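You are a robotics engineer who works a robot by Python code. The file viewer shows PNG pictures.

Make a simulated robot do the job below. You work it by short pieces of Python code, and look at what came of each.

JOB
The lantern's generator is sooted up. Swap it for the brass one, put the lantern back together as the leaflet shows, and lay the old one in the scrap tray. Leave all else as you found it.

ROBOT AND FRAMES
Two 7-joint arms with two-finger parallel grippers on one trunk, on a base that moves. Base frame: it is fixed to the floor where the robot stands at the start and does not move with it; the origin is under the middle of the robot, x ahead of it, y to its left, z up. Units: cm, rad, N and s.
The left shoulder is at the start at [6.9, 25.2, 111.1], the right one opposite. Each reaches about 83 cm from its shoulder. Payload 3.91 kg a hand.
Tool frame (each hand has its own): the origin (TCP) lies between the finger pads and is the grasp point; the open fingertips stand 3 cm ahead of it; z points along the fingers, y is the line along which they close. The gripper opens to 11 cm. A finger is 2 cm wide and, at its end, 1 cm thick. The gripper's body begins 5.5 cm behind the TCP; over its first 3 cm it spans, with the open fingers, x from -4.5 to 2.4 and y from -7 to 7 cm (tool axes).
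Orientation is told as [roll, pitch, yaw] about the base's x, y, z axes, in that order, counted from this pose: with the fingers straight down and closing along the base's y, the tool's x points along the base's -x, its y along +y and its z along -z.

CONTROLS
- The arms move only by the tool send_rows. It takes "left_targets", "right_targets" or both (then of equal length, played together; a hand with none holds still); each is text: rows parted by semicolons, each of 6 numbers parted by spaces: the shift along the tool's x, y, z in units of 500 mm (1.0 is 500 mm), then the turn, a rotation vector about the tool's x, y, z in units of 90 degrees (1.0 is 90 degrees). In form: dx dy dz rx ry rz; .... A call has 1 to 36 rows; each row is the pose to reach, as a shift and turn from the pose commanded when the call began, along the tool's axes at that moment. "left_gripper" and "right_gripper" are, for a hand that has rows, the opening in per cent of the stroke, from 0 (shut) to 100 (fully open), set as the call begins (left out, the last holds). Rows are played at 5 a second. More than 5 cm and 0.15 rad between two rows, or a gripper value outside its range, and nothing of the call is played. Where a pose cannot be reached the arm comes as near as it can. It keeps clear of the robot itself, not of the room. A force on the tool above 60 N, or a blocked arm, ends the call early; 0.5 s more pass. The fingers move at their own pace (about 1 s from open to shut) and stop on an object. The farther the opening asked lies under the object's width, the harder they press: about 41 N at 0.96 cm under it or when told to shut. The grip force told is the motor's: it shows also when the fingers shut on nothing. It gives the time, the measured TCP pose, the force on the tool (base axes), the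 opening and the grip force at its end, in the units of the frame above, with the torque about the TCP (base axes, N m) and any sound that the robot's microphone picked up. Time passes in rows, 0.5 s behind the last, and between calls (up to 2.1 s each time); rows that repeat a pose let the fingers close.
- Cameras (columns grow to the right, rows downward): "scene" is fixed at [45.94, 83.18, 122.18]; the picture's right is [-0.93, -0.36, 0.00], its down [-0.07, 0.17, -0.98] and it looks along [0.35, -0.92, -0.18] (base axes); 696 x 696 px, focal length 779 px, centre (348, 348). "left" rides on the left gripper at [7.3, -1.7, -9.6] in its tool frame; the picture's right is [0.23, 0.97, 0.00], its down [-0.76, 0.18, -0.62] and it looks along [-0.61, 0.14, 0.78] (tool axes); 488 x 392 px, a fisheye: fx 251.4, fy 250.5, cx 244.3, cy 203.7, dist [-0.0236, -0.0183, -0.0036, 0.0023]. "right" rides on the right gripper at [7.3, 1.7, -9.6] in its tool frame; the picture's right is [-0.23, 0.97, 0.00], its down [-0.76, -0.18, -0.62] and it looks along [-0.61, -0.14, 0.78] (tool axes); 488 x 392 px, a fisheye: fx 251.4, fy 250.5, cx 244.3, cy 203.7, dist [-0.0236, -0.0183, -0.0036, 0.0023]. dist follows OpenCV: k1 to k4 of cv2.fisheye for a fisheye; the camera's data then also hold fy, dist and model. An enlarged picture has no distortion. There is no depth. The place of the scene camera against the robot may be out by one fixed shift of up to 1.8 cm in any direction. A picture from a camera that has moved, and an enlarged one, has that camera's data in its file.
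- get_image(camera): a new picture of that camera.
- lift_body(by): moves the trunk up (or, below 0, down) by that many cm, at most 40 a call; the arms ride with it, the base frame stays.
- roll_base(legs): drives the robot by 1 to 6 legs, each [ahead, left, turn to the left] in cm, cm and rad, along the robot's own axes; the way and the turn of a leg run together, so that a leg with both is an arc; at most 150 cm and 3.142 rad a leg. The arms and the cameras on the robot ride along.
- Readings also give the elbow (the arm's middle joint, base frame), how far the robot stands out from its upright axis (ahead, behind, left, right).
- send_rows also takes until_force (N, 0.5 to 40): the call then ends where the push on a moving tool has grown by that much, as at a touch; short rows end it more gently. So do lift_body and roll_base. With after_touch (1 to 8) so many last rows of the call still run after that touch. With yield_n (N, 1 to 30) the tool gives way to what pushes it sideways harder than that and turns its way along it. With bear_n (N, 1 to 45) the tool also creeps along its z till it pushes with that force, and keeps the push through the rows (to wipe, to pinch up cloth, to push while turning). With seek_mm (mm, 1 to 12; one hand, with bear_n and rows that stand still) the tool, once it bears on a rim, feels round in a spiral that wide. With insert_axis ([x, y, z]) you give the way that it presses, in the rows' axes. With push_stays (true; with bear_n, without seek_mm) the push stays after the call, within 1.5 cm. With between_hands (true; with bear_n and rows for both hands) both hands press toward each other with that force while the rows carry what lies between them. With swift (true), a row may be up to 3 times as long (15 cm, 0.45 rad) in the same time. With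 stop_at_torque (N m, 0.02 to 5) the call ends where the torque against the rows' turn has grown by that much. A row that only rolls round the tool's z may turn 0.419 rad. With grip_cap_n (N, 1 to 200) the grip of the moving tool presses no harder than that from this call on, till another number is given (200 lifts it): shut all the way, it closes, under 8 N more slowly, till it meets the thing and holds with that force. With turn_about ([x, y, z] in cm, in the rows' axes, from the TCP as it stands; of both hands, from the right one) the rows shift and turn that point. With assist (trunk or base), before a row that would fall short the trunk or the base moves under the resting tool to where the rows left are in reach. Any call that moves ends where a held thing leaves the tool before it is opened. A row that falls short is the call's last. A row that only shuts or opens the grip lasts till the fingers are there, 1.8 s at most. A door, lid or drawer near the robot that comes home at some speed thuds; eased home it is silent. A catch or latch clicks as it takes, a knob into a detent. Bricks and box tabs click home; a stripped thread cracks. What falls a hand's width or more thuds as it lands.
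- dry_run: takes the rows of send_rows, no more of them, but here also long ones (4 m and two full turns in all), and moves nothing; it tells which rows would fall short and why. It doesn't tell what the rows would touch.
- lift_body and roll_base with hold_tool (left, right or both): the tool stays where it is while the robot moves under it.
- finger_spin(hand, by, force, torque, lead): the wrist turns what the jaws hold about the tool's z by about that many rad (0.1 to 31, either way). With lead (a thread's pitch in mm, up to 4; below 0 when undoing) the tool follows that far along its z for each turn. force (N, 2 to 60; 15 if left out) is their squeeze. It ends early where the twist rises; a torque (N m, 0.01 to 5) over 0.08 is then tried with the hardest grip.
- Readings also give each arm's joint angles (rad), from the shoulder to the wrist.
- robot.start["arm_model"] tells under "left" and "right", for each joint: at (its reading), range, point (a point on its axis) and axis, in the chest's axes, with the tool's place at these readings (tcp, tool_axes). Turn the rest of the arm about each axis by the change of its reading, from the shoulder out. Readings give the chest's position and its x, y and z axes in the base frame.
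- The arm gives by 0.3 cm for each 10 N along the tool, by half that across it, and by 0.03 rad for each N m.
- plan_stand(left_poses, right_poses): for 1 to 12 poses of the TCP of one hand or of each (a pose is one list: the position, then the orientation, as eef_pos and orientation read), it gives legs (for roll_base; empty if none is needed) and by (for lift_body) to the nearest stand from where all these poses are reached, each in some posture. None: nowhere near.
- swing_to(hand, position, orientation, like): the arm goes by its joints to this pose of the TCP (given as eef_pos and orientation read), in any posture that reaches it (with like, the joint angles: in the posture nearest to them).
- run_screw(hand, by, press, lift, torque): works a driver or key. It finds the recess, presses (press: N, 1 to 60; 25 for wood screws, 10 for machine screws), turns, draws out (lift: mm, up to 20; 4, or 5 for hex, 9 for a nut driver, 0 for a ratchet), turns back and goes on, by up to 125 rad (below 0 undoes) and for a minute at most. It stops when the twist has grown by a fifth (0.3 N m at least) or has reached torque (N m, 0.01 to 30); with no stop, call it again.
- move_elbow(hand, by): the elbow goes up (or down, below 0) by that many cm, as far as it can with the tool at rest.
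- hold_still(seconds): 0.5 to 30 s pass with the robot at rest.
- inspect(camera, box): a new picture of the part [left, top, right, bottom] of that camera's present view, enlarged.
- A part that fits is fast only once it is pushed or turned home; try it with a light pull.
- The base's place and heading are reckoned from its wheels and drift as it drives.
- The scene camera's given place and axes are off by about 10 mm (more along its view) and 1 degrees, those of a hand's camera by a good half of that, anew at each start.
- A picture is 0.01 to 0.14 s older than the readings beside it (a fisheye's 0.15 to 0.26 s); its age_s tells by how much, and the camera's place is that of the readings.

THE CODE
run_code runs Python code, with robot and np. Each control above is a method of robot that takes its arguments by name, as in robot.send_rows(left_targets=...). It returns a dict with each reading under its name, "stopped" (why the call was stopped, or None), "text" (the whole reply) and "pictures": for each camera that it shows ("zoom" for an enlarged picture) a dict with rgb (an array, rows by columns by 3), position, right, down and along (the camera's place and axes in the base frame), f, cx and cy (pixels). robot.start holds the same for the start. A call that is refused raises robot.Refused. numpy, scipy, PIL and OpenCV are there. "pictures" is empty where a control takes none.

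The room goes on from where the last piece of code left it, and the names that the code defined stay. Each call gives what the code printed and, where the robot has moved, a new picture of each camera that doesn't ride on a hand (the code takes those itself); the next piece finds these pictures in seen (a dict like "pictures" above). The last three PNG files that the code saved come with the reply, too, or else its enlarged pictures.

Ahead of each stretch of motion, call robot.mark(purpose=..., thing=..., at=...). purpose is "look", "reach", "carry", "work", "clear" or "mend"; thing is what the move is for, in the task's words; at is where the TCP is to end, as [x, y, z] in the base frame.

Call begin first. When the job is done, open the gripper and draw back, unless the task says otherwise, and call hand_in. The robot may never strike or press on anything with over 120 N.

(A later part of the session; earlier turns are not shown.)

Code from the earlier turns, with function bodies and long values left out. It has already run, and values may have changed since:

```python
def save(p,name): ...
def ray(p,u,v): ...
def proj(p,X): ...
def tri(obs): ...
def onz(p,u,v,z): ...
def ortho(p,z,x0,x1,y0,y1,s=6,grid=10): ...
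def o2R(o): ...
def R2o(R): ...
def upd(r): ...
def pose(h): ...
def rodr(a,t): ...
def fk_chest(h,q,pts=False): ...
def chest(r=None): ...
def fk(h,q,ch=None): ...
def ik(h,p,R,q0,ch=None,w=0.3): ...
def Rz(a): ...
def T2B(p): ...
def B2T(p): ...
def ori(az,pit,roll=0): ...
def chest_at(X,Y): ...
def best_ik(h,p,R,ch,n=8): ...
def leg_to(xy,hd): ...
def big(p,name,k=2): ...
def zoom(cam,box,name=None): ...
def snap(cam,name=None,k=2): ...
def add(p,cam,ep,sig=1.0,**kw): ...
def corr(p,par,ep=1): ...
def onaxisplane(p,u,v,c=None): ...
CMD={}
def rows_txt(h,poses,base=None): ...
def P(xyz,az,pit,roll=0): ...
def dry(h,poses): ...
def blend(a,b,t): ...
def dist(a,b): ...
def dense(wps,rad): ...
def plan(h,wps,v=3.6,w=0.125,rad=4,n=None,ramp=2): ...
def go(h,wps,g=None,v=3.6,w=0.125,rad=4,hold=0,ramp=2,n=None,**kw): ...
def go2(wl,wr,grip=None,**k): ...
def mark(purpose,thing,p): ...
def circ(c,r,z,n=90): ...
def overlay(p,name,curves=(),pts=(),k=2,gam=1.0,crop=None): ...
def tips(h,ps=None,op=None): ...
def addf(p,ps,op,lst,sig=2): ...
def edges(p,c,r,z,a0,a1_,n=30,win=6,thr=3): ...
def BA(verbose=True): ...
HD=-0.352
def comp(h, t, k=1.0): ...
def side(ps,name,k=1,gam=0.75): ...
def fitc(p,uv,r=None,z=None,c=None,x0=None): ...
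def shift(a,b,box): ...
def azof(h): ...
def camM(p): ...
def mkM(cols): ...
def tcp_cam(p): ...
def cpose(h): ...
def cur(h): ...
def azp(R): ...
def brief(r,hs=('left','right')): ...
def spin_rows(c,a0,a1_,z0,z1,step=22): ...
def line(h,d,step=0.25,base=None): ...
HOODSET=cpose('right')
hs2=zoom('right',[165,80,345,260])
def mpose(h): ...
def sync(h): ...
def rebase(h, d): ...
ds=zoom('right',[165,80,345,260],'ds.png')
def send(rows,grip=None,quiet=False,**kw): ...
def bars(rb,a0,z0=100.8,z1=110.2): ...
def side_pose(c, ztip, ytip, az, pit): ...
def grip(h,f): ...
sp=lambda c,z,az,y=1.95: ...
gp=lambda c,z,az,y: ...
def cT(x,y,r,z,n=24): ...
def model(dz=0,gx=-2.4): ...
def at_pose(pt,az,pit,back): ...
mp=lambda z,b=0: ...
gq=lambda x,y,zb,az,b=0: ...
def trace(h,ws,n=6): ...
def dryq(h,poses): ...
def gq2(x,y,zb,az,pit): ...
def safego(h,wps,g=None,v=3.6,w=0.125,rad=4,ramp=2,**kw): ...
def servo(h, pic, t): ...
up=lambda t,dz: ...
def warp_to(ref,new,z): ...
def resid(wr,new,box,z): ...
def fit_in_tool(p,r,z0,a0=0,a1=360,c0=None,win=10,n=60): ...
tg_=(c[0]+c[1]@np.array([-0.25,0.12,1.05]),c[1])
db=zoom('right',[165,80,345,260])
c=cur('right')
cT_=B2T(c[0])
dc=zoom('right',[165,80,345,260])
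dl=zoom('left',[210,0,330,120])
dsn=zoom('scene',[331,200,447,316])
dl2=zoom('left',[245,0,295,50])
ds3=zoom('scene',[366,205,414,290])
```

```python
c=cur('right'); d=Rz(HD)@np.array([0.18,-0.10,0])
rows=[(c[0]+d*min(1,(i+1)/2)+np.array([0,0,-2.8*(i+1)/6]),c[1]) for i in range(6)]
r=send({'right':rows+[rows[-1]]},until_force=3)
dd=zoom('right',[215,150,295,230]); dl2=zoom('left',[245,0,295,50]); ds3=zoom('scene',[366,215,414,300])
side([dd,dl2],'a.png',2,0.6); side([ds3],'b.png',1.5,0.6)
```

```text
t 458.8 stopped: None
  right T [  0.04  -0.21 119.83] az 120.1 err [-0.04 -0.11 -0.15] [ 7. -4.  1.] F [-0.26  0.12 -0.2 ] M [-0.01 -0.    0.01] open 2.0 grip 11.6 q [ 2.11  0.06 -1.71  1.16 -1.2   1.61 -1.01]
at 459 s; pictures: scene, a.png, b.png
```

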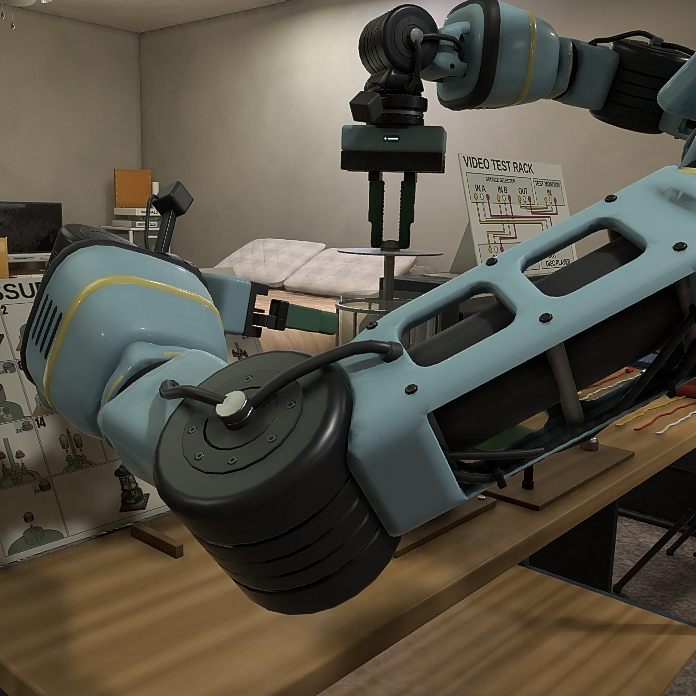

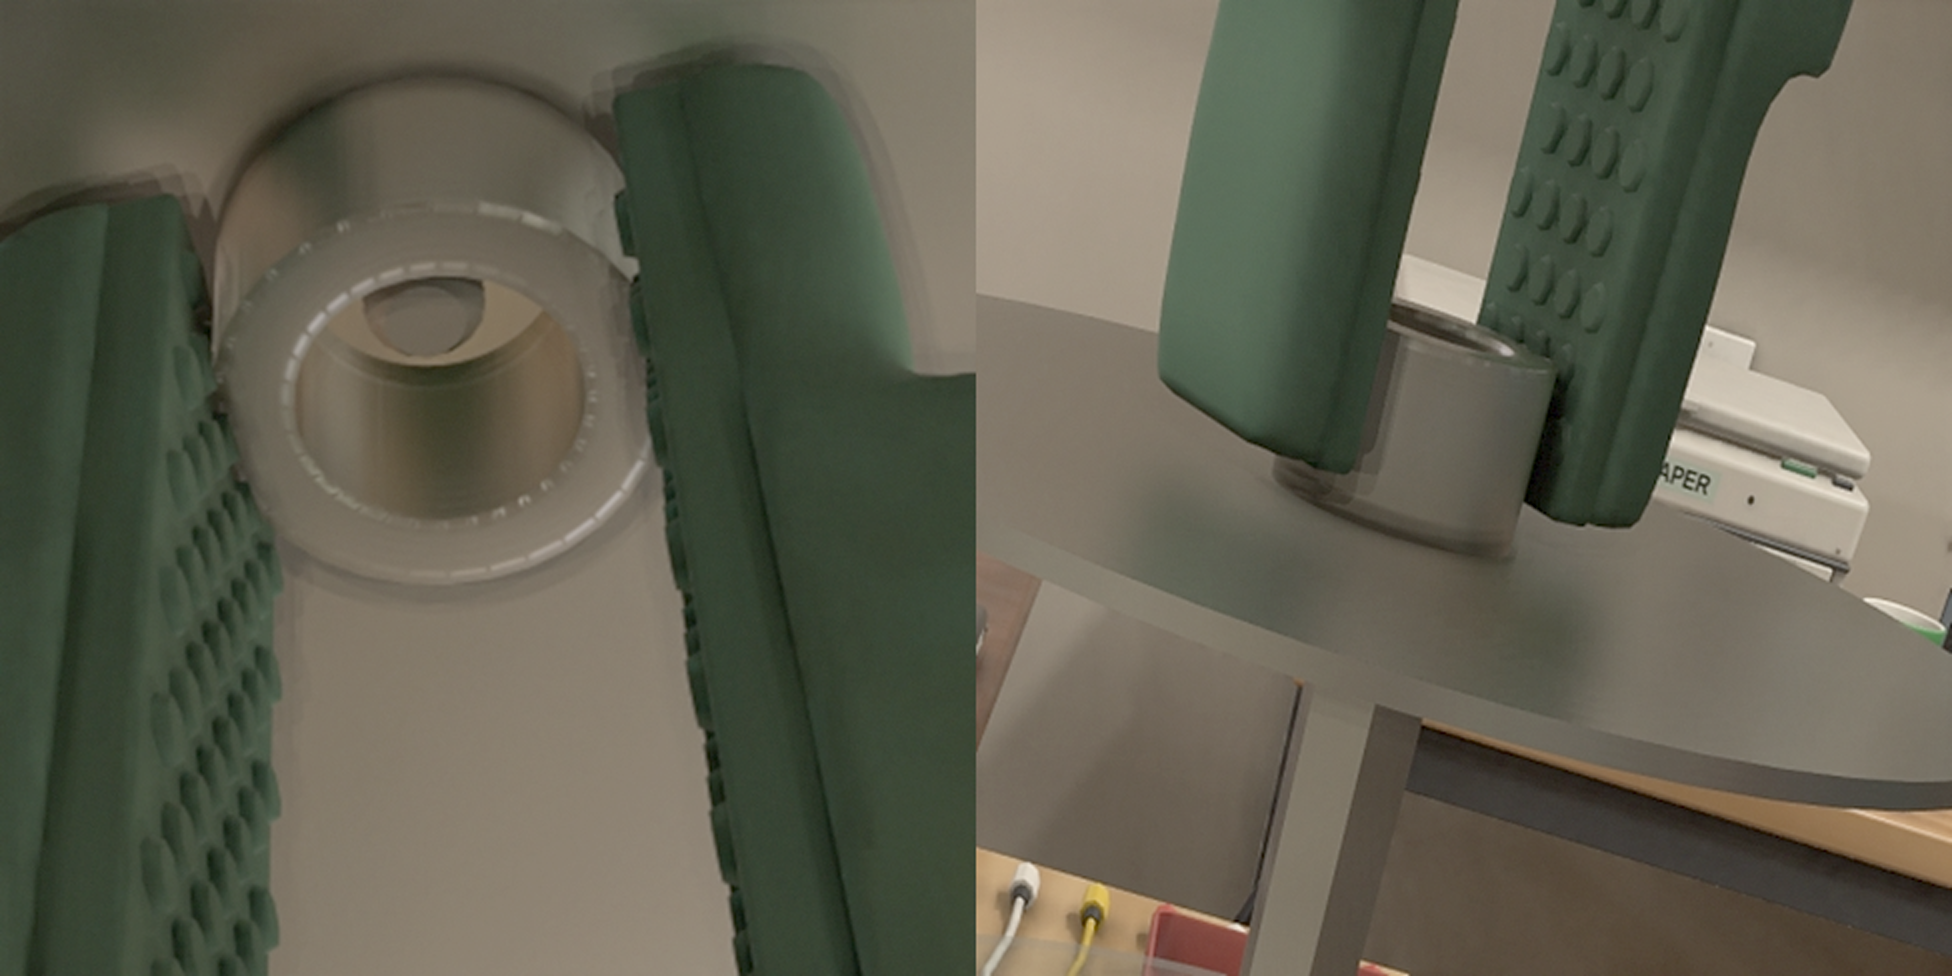

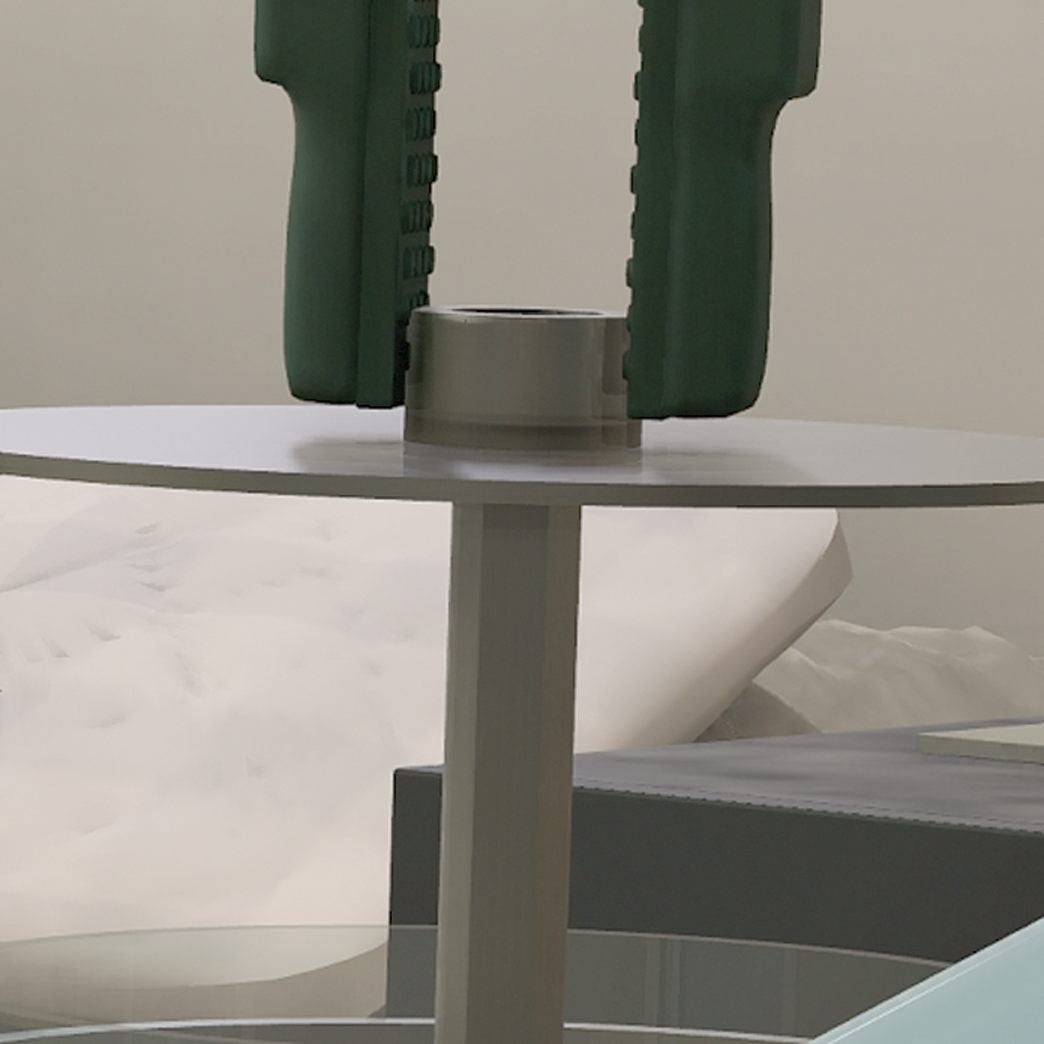

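```python
c=cur('right'); t=(c[0]+Rz(HD)@np.array([-0.16,0.22,-0.2]),c[1])
r=send({'right':[t,t]},until_force=3)
dd=zoom('right',[215,150,295,230]); dl2=zoom('left',[245,0,295,50]); ds3=zoom('scene',[366,215,414,300])
side([dd,dl2],'a.png',2,0.6); side([ds3],'b.png',1.5,0.6)
```

```text
t 459.4 stopped: None
  right T [ -0.18  -0.11 119.72] az 120.1 err [-0.1  -0.23 -0.06] [ 5. -5.  3.] F [-0.41 -0.04 -0.5 ] M [-0.02  0.   -0.02] open 2.0 grip 12.0 q [ 2.1   0.06 -1.71  1.17 -1.2   1.6  -1.  ]
at 459 s; pictures: scene, a.png, b.png
```

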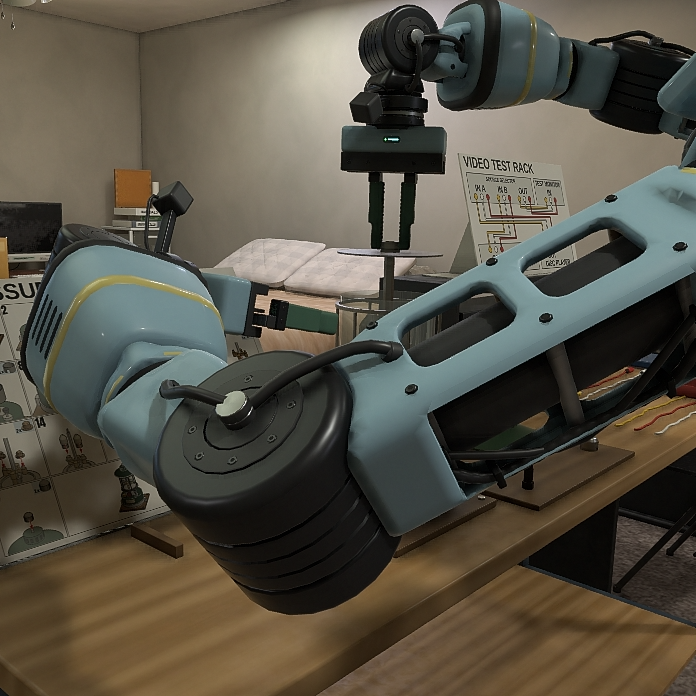

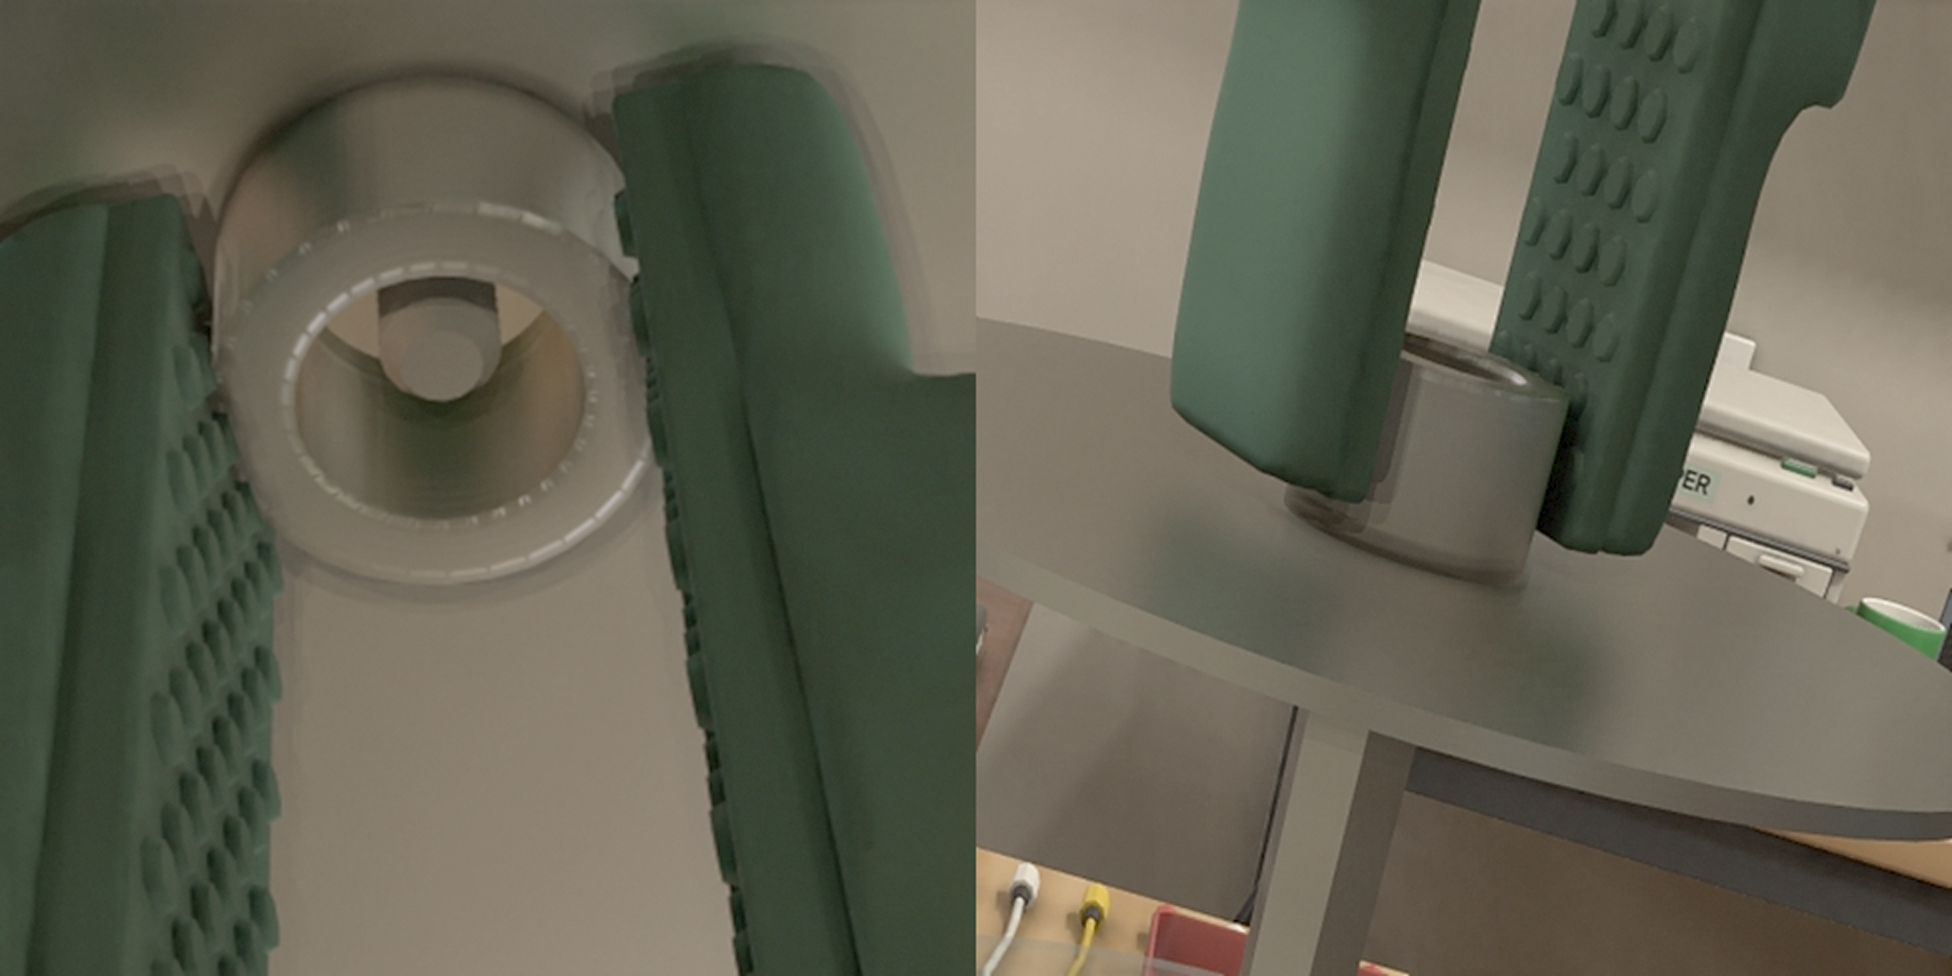

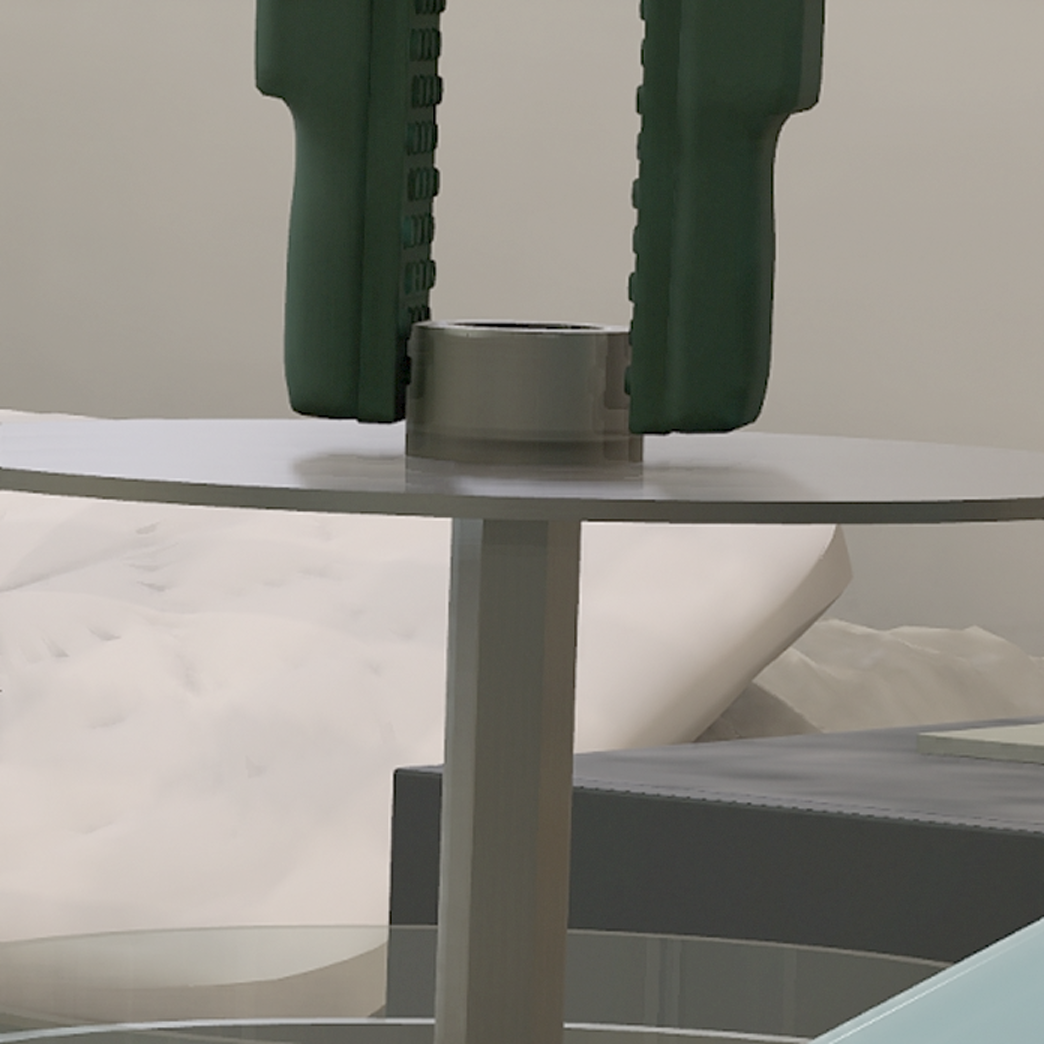

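```python
c=cur('right'); b0=(c[0]+Rz(HD)@np.array([0,0.07,0]),c[1])
rows=[up(b0,-0.1)]+line('right',[0,0,-4.9],0.35,base=up(b0,-0.1))
r=send({'right':rows},until_force=2.5)
print(B2T(CMD['right'][0]))
de=zoom('right',[165,80,345,260]); print(fit_in_tool(de,6.0,3.43,20,220))
dl2=zoom('left',[180,0,340,160]); ds3=zoom('scene',[331,235,447,351])
side([de,dl2],'a.png',2,0.6); side([ds3],'b.png',1.5,0.6)
```

```text
t 460.6 stopped: stopped in row 3 (right hand): the force on the tool changed by as much as was asked; the commanded pose now lies on the row's line, as far along as the tool got
  right T [ -0.11   0.05 119.49] az 120.1 err [-0.03 -0.14 -0.02] [ 4. -2.  2.] F [ 0.23 -0.34 -0.4 ] M [-0.02 -0.02  0.01] open 2.0 grip 11.9 q [ 2.11  0.05 -1.73  1.16 -1.18  1.59 -1.  ]
  > stopped in row 3 (right hand): the force on the tool changed by as much as was asked; the commanded pose now lies on the row's line, as far along as the tool got
[ -0.08   0.19 119.51]
(array([-0.04, -0.  ,  3.43]), array([ -0.09,   0.02, 116.06]), np.float64(0.008192544896556955), 37)
at 461 s; pictures: scene, a.png, b.png
```

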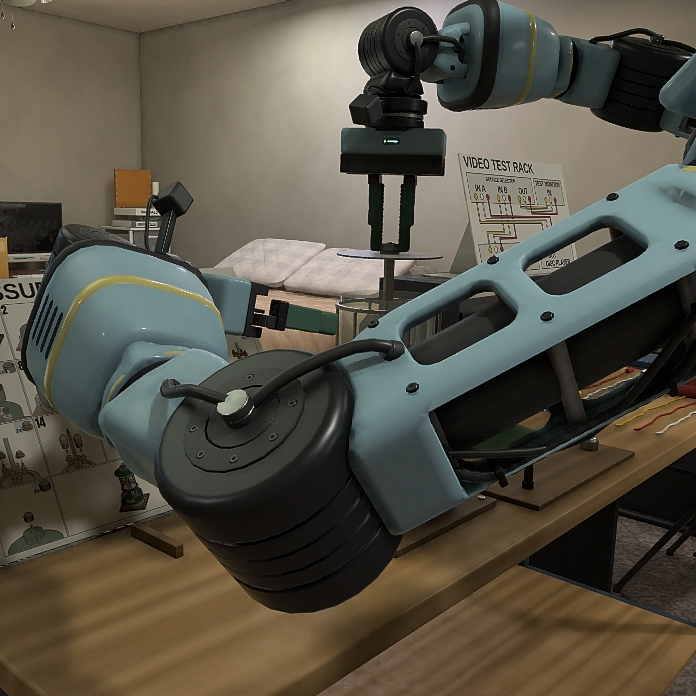

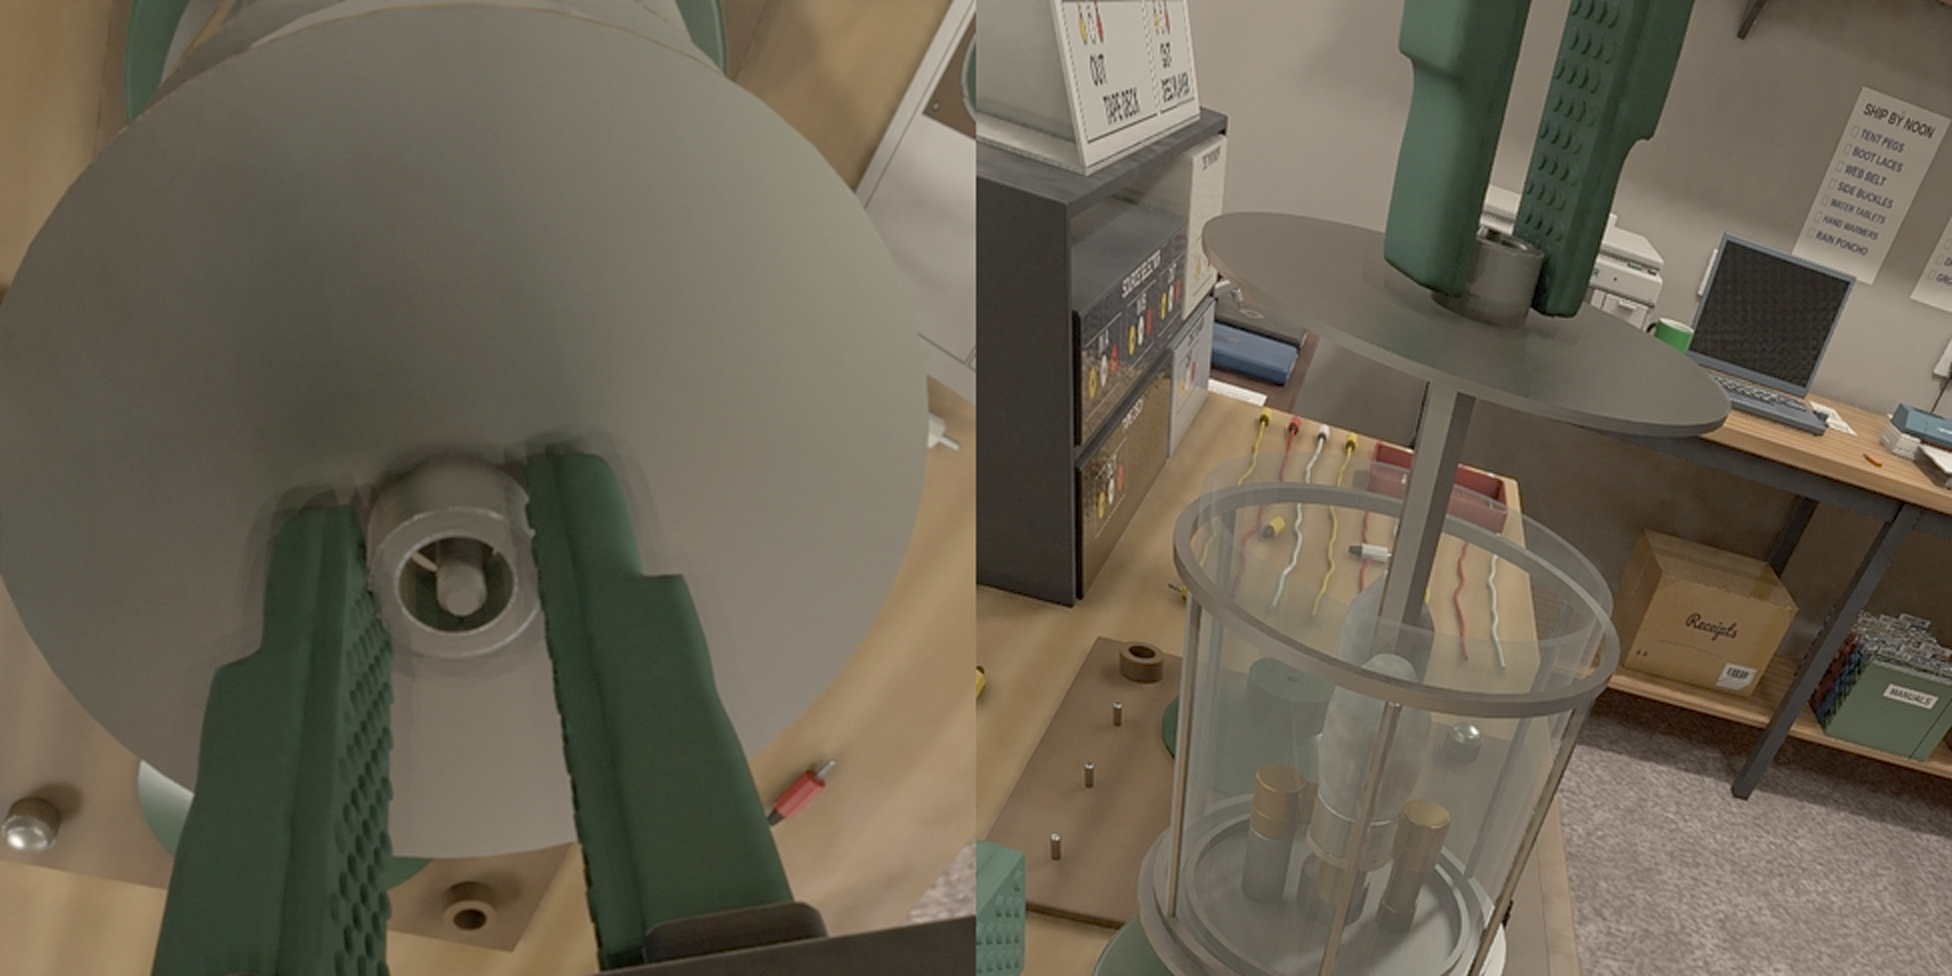

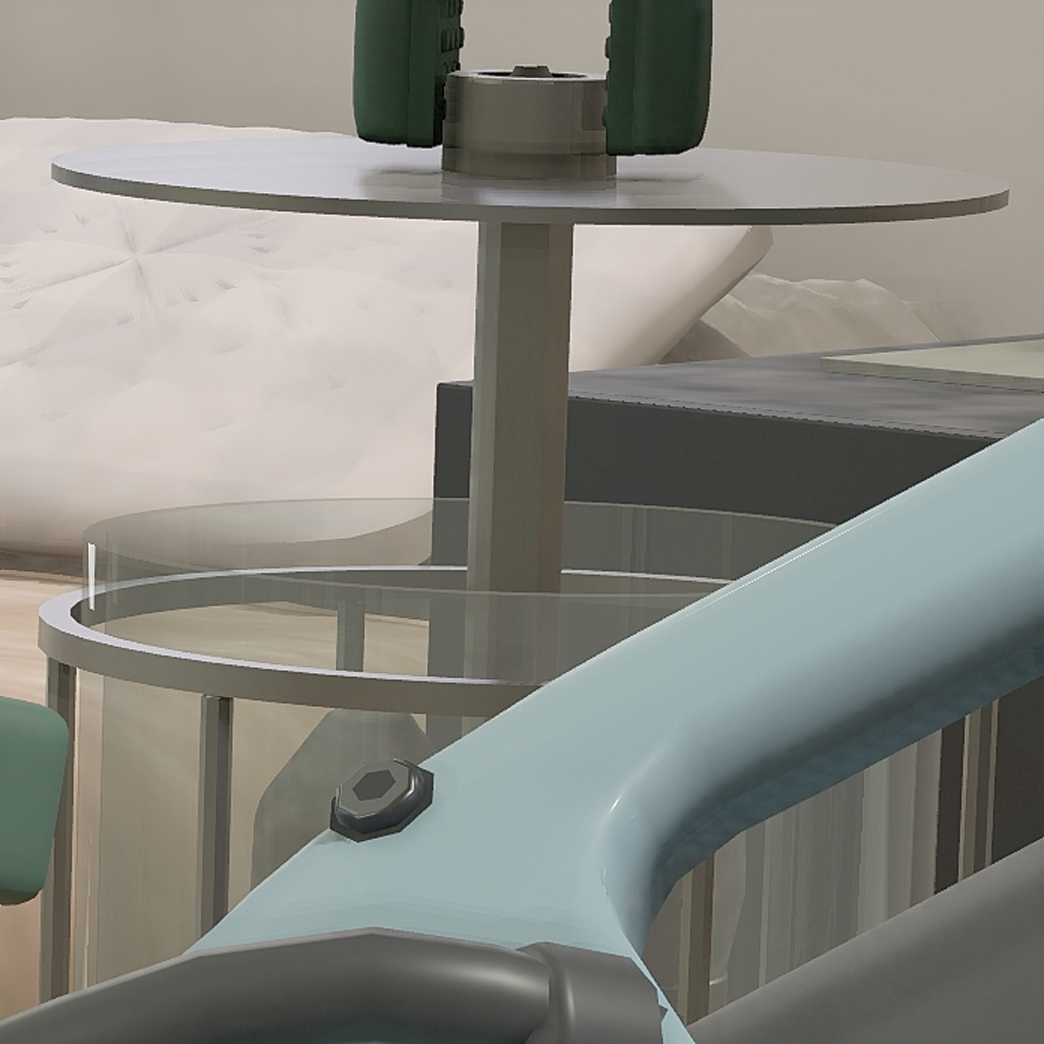

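```python
dd=zoom('right',[235,170,275,210]); dl2=zoom('left',[255,20,290,55]); ds3=zoom('scene',[374,236,406,268])
side([dd,dl2],'a.png',2,0.6); side([ds3],'b.png',1.5,0.6)
```

```text
at 461 s; pictures: a.png, b.png
```

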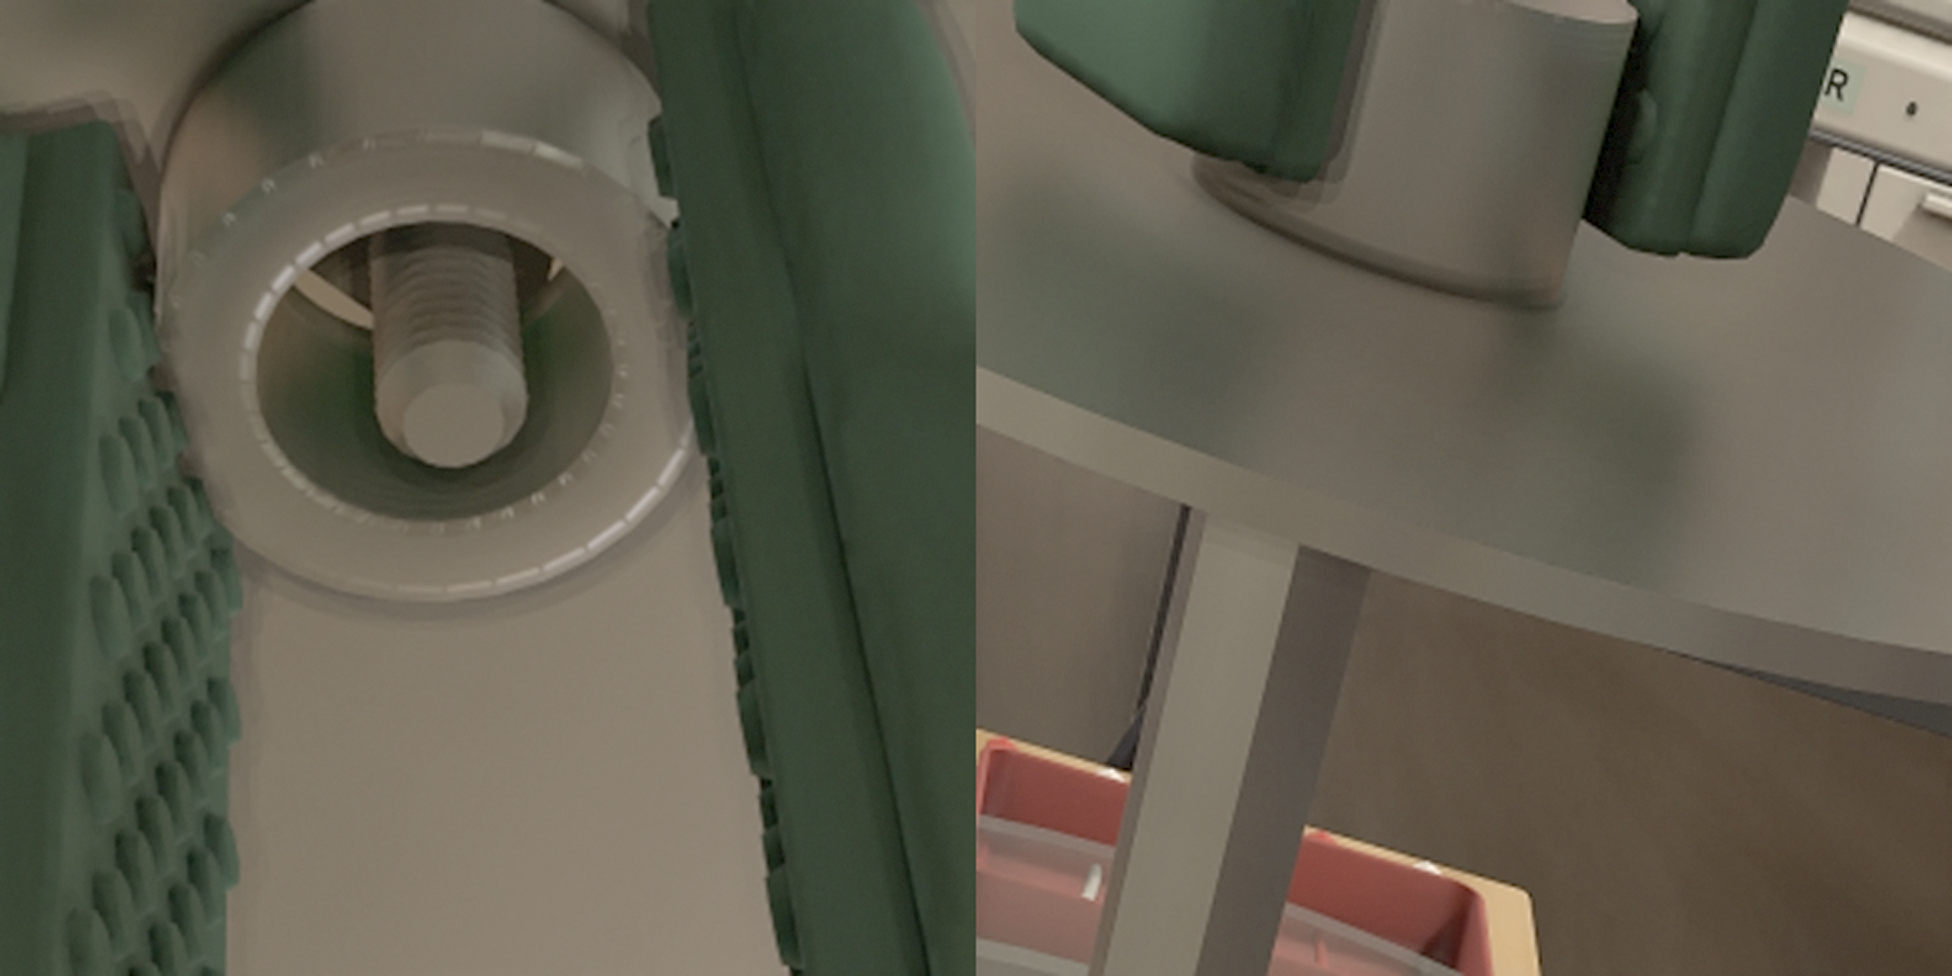

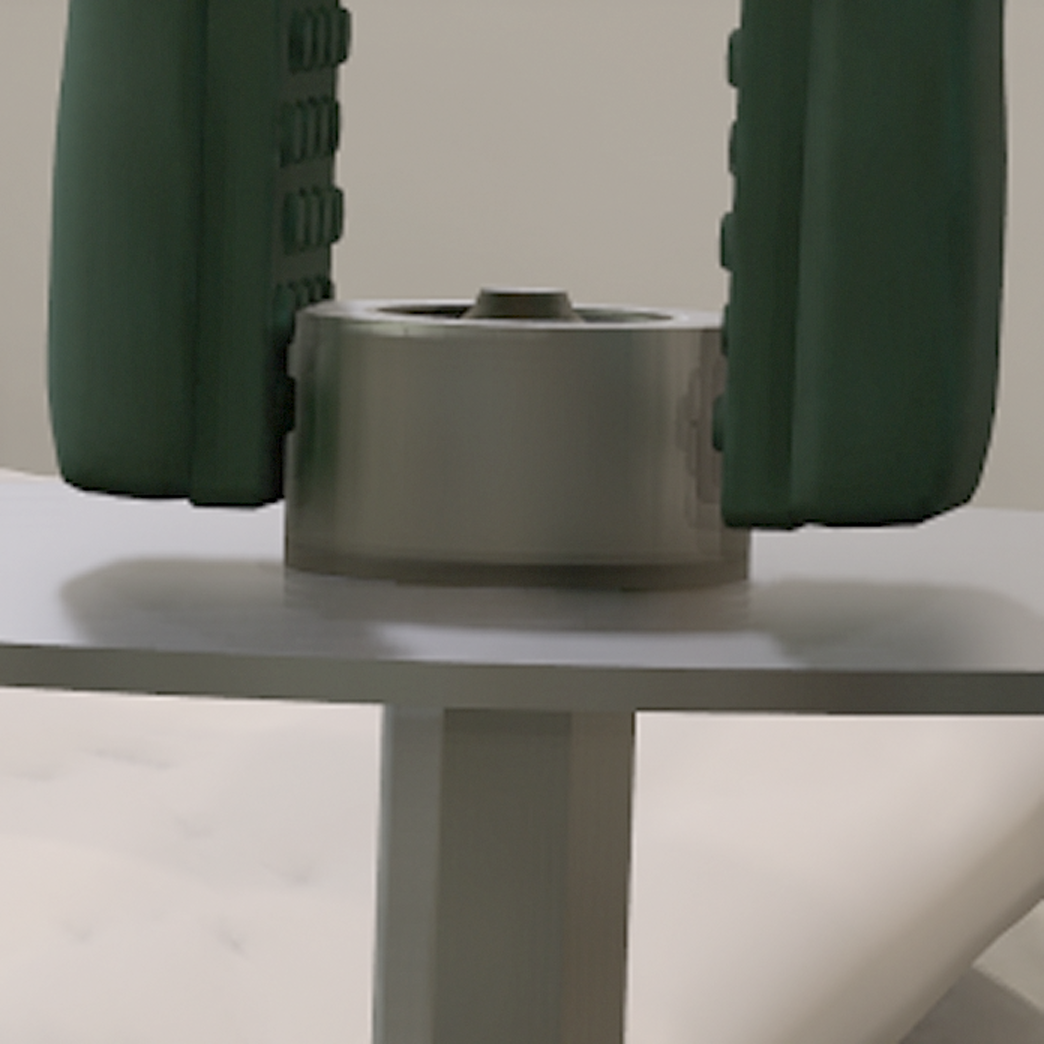

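```python
c=cur('right'); b0=(c[0]+Rz(HD)@np.array([0.125,-0.135,0.08]),c[1])
rows=[b0,b0,b0,up(b0,-0.15)]+line('right',[0,0,-4.7],0.35,base=up(b0,-0.15))
r=send({'right':rows},until_force=2.5)
print(B2T(CMD['right'][0]))
de=zoom('right',[165,80,345,260]); print(fit_in_tool(de,6.0,3.43,20,220))
dl2=zoom('left',[180,0,340,160]); ds3=zoom('scene',[331,235,447,351])
side([de,dl2],'a.png',2,0.6); side([ds3],'b.png',1.5,0.6)
```

```text
t 465.0 stopped: stopped in row 18 (right hand): the force on the tool changed by as much as was asked; the commanded pose now lies on the row's line, as far along as the tool got
  right T [ -0.02  -0.08 114.9 ] az 120.1 err [-0.07 -0.14 -0.  ] [ 6. -4.  2.] F [ 0.04 -0.41  0.6 ] M [ 0.02  0.03 -0.02] open 2.0 grip 11.3 q [ 2.04  0.07 -1.76  1.22 -1.23  1.52 -0.98]
  > stopped in row 18 (right hand): the force on the tool changed by as much as was asked; the commanded pose now lies on the row's line, as far along as the tool got
[  0.05   0.06 114.91]
(array([-0.04, -0.01,  3.42]), array([  0.  ,  -0.1 , 111.48]), np.float64(0.00728188261915027), 39)
at 465 s; pictures: scene, a.png, b.png
```

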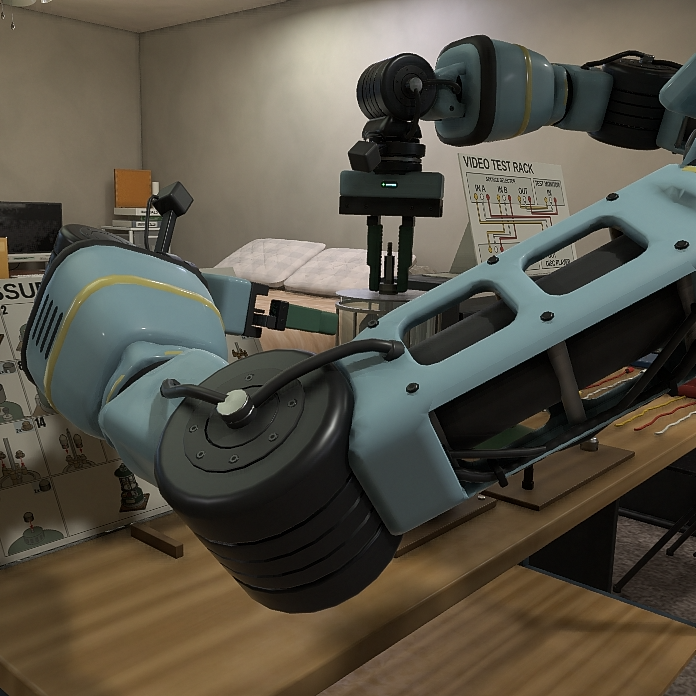

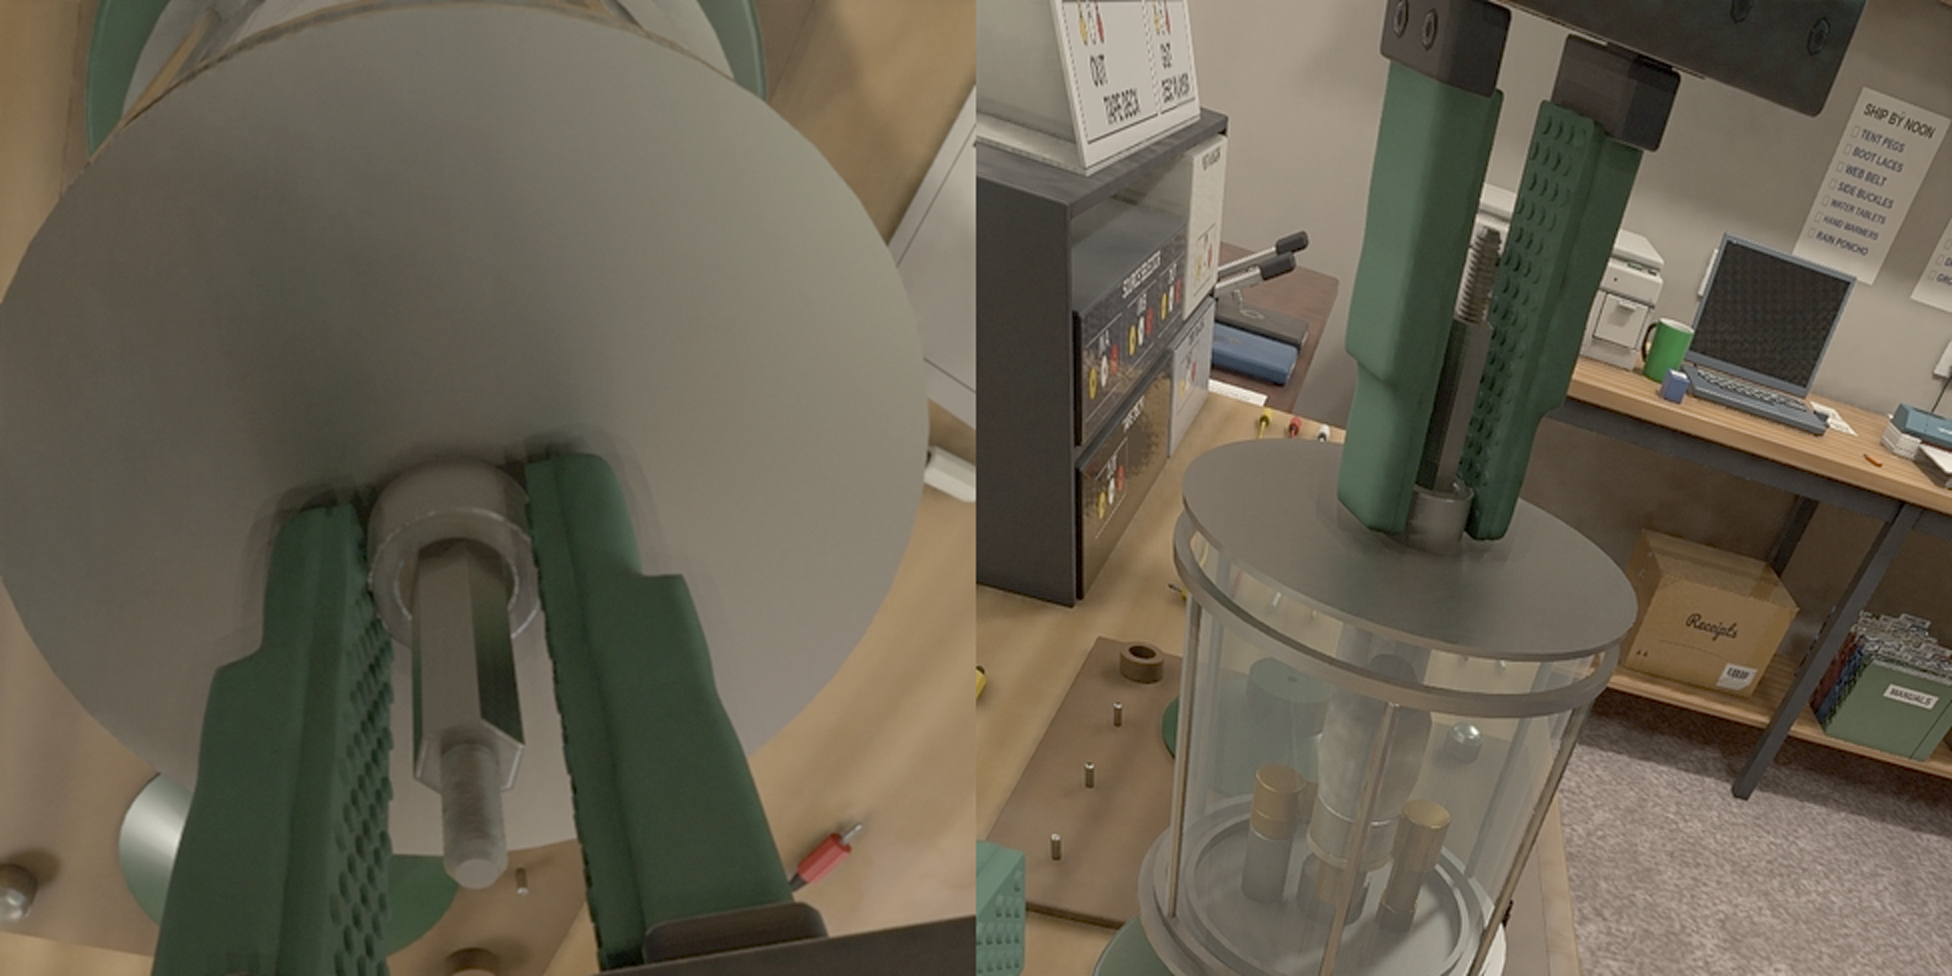

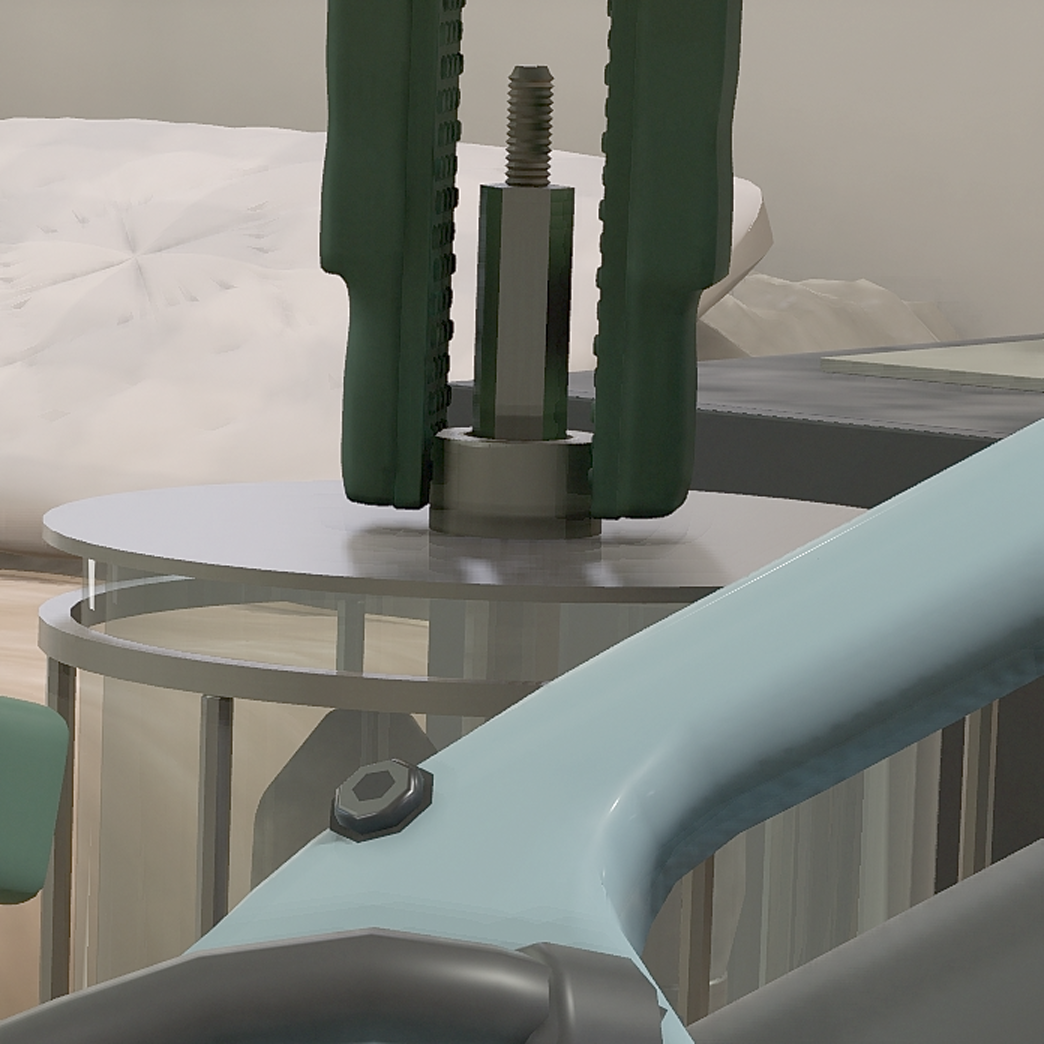

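```python
AXC=B2T(CMD['right'][0])[:2].copy(); print(AXC)
mark('clear','heat shield',P([0,0,123],120,90))
r=send({'right':[cur('right')]},{'right':4.0},quiet=True)
zsh=zoom('scene',[331,235,447,351])
pre=P([3.58,-33.16,93.4],120,90)
mark('reach','hood (ventilator)',HOODSET)
r=safego('right',[P([AXC[0],AXC[1],124],120,90),P([2,-20,122],120,90),P([3.58,-33.16,104],120,90),pre],g=7.3,rad=4,hold=0) if False else safego('right',[P([AXC[0],AXC[1],124.5],120,90),P([2,-20,122],120,90),P([3.58,-33.16,104],120,90),pre],g=7.3,rad=4)
robot.hold_still(seconds=0.5)
ha=zoom('right',[165,80,345,260])
side([ha,hs2],'a.png',2); save(zoom('scene',[331,235,447,351]),'b.png')
for nm in ['ha','hs2','hs','hg']: print(nm,fit_in_tool(globals()[nm],2.775,1.6,0,360))
```

```text
[0.05 0.06]
t 469.8 stopped: None
  right T [  3.53 -33.28  93.2 ] az 120.1 err [-0.05 -0.12 -0.2 ] [ 4. -5.  2.] F [-0.19 -0.07  0.7 ] M [-0.01  0.01  0.04] open 7.3 grip 0.0 q [ 1.71  0.74 -1.93  1.36 -1.51  1.19 -1.48]
ha (array([0.04, 0.03, 1.77]), array([  3.49, -33.24,  91.38]), np.float64(0.001626003335229743), 38)
hs2 (array([-0.03, -0.05,  1.66]), array([  3.61, -33.2 ,  91.62]), np.float64(0.0023881383488755254), 40)
hs (array([-0.01, -0.  ,  1.4 ]), array([  3.57, -33.17,  91.37]), np.float64(0.003955247353148686), 42)
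hg (array([-0. ,  0. ,  1.4]), array([  0.07,  -0.06, 116.25]), np.float64(0.003556981828850348), 54)
at 470 s; pictures: scene, a.png, b.png
```

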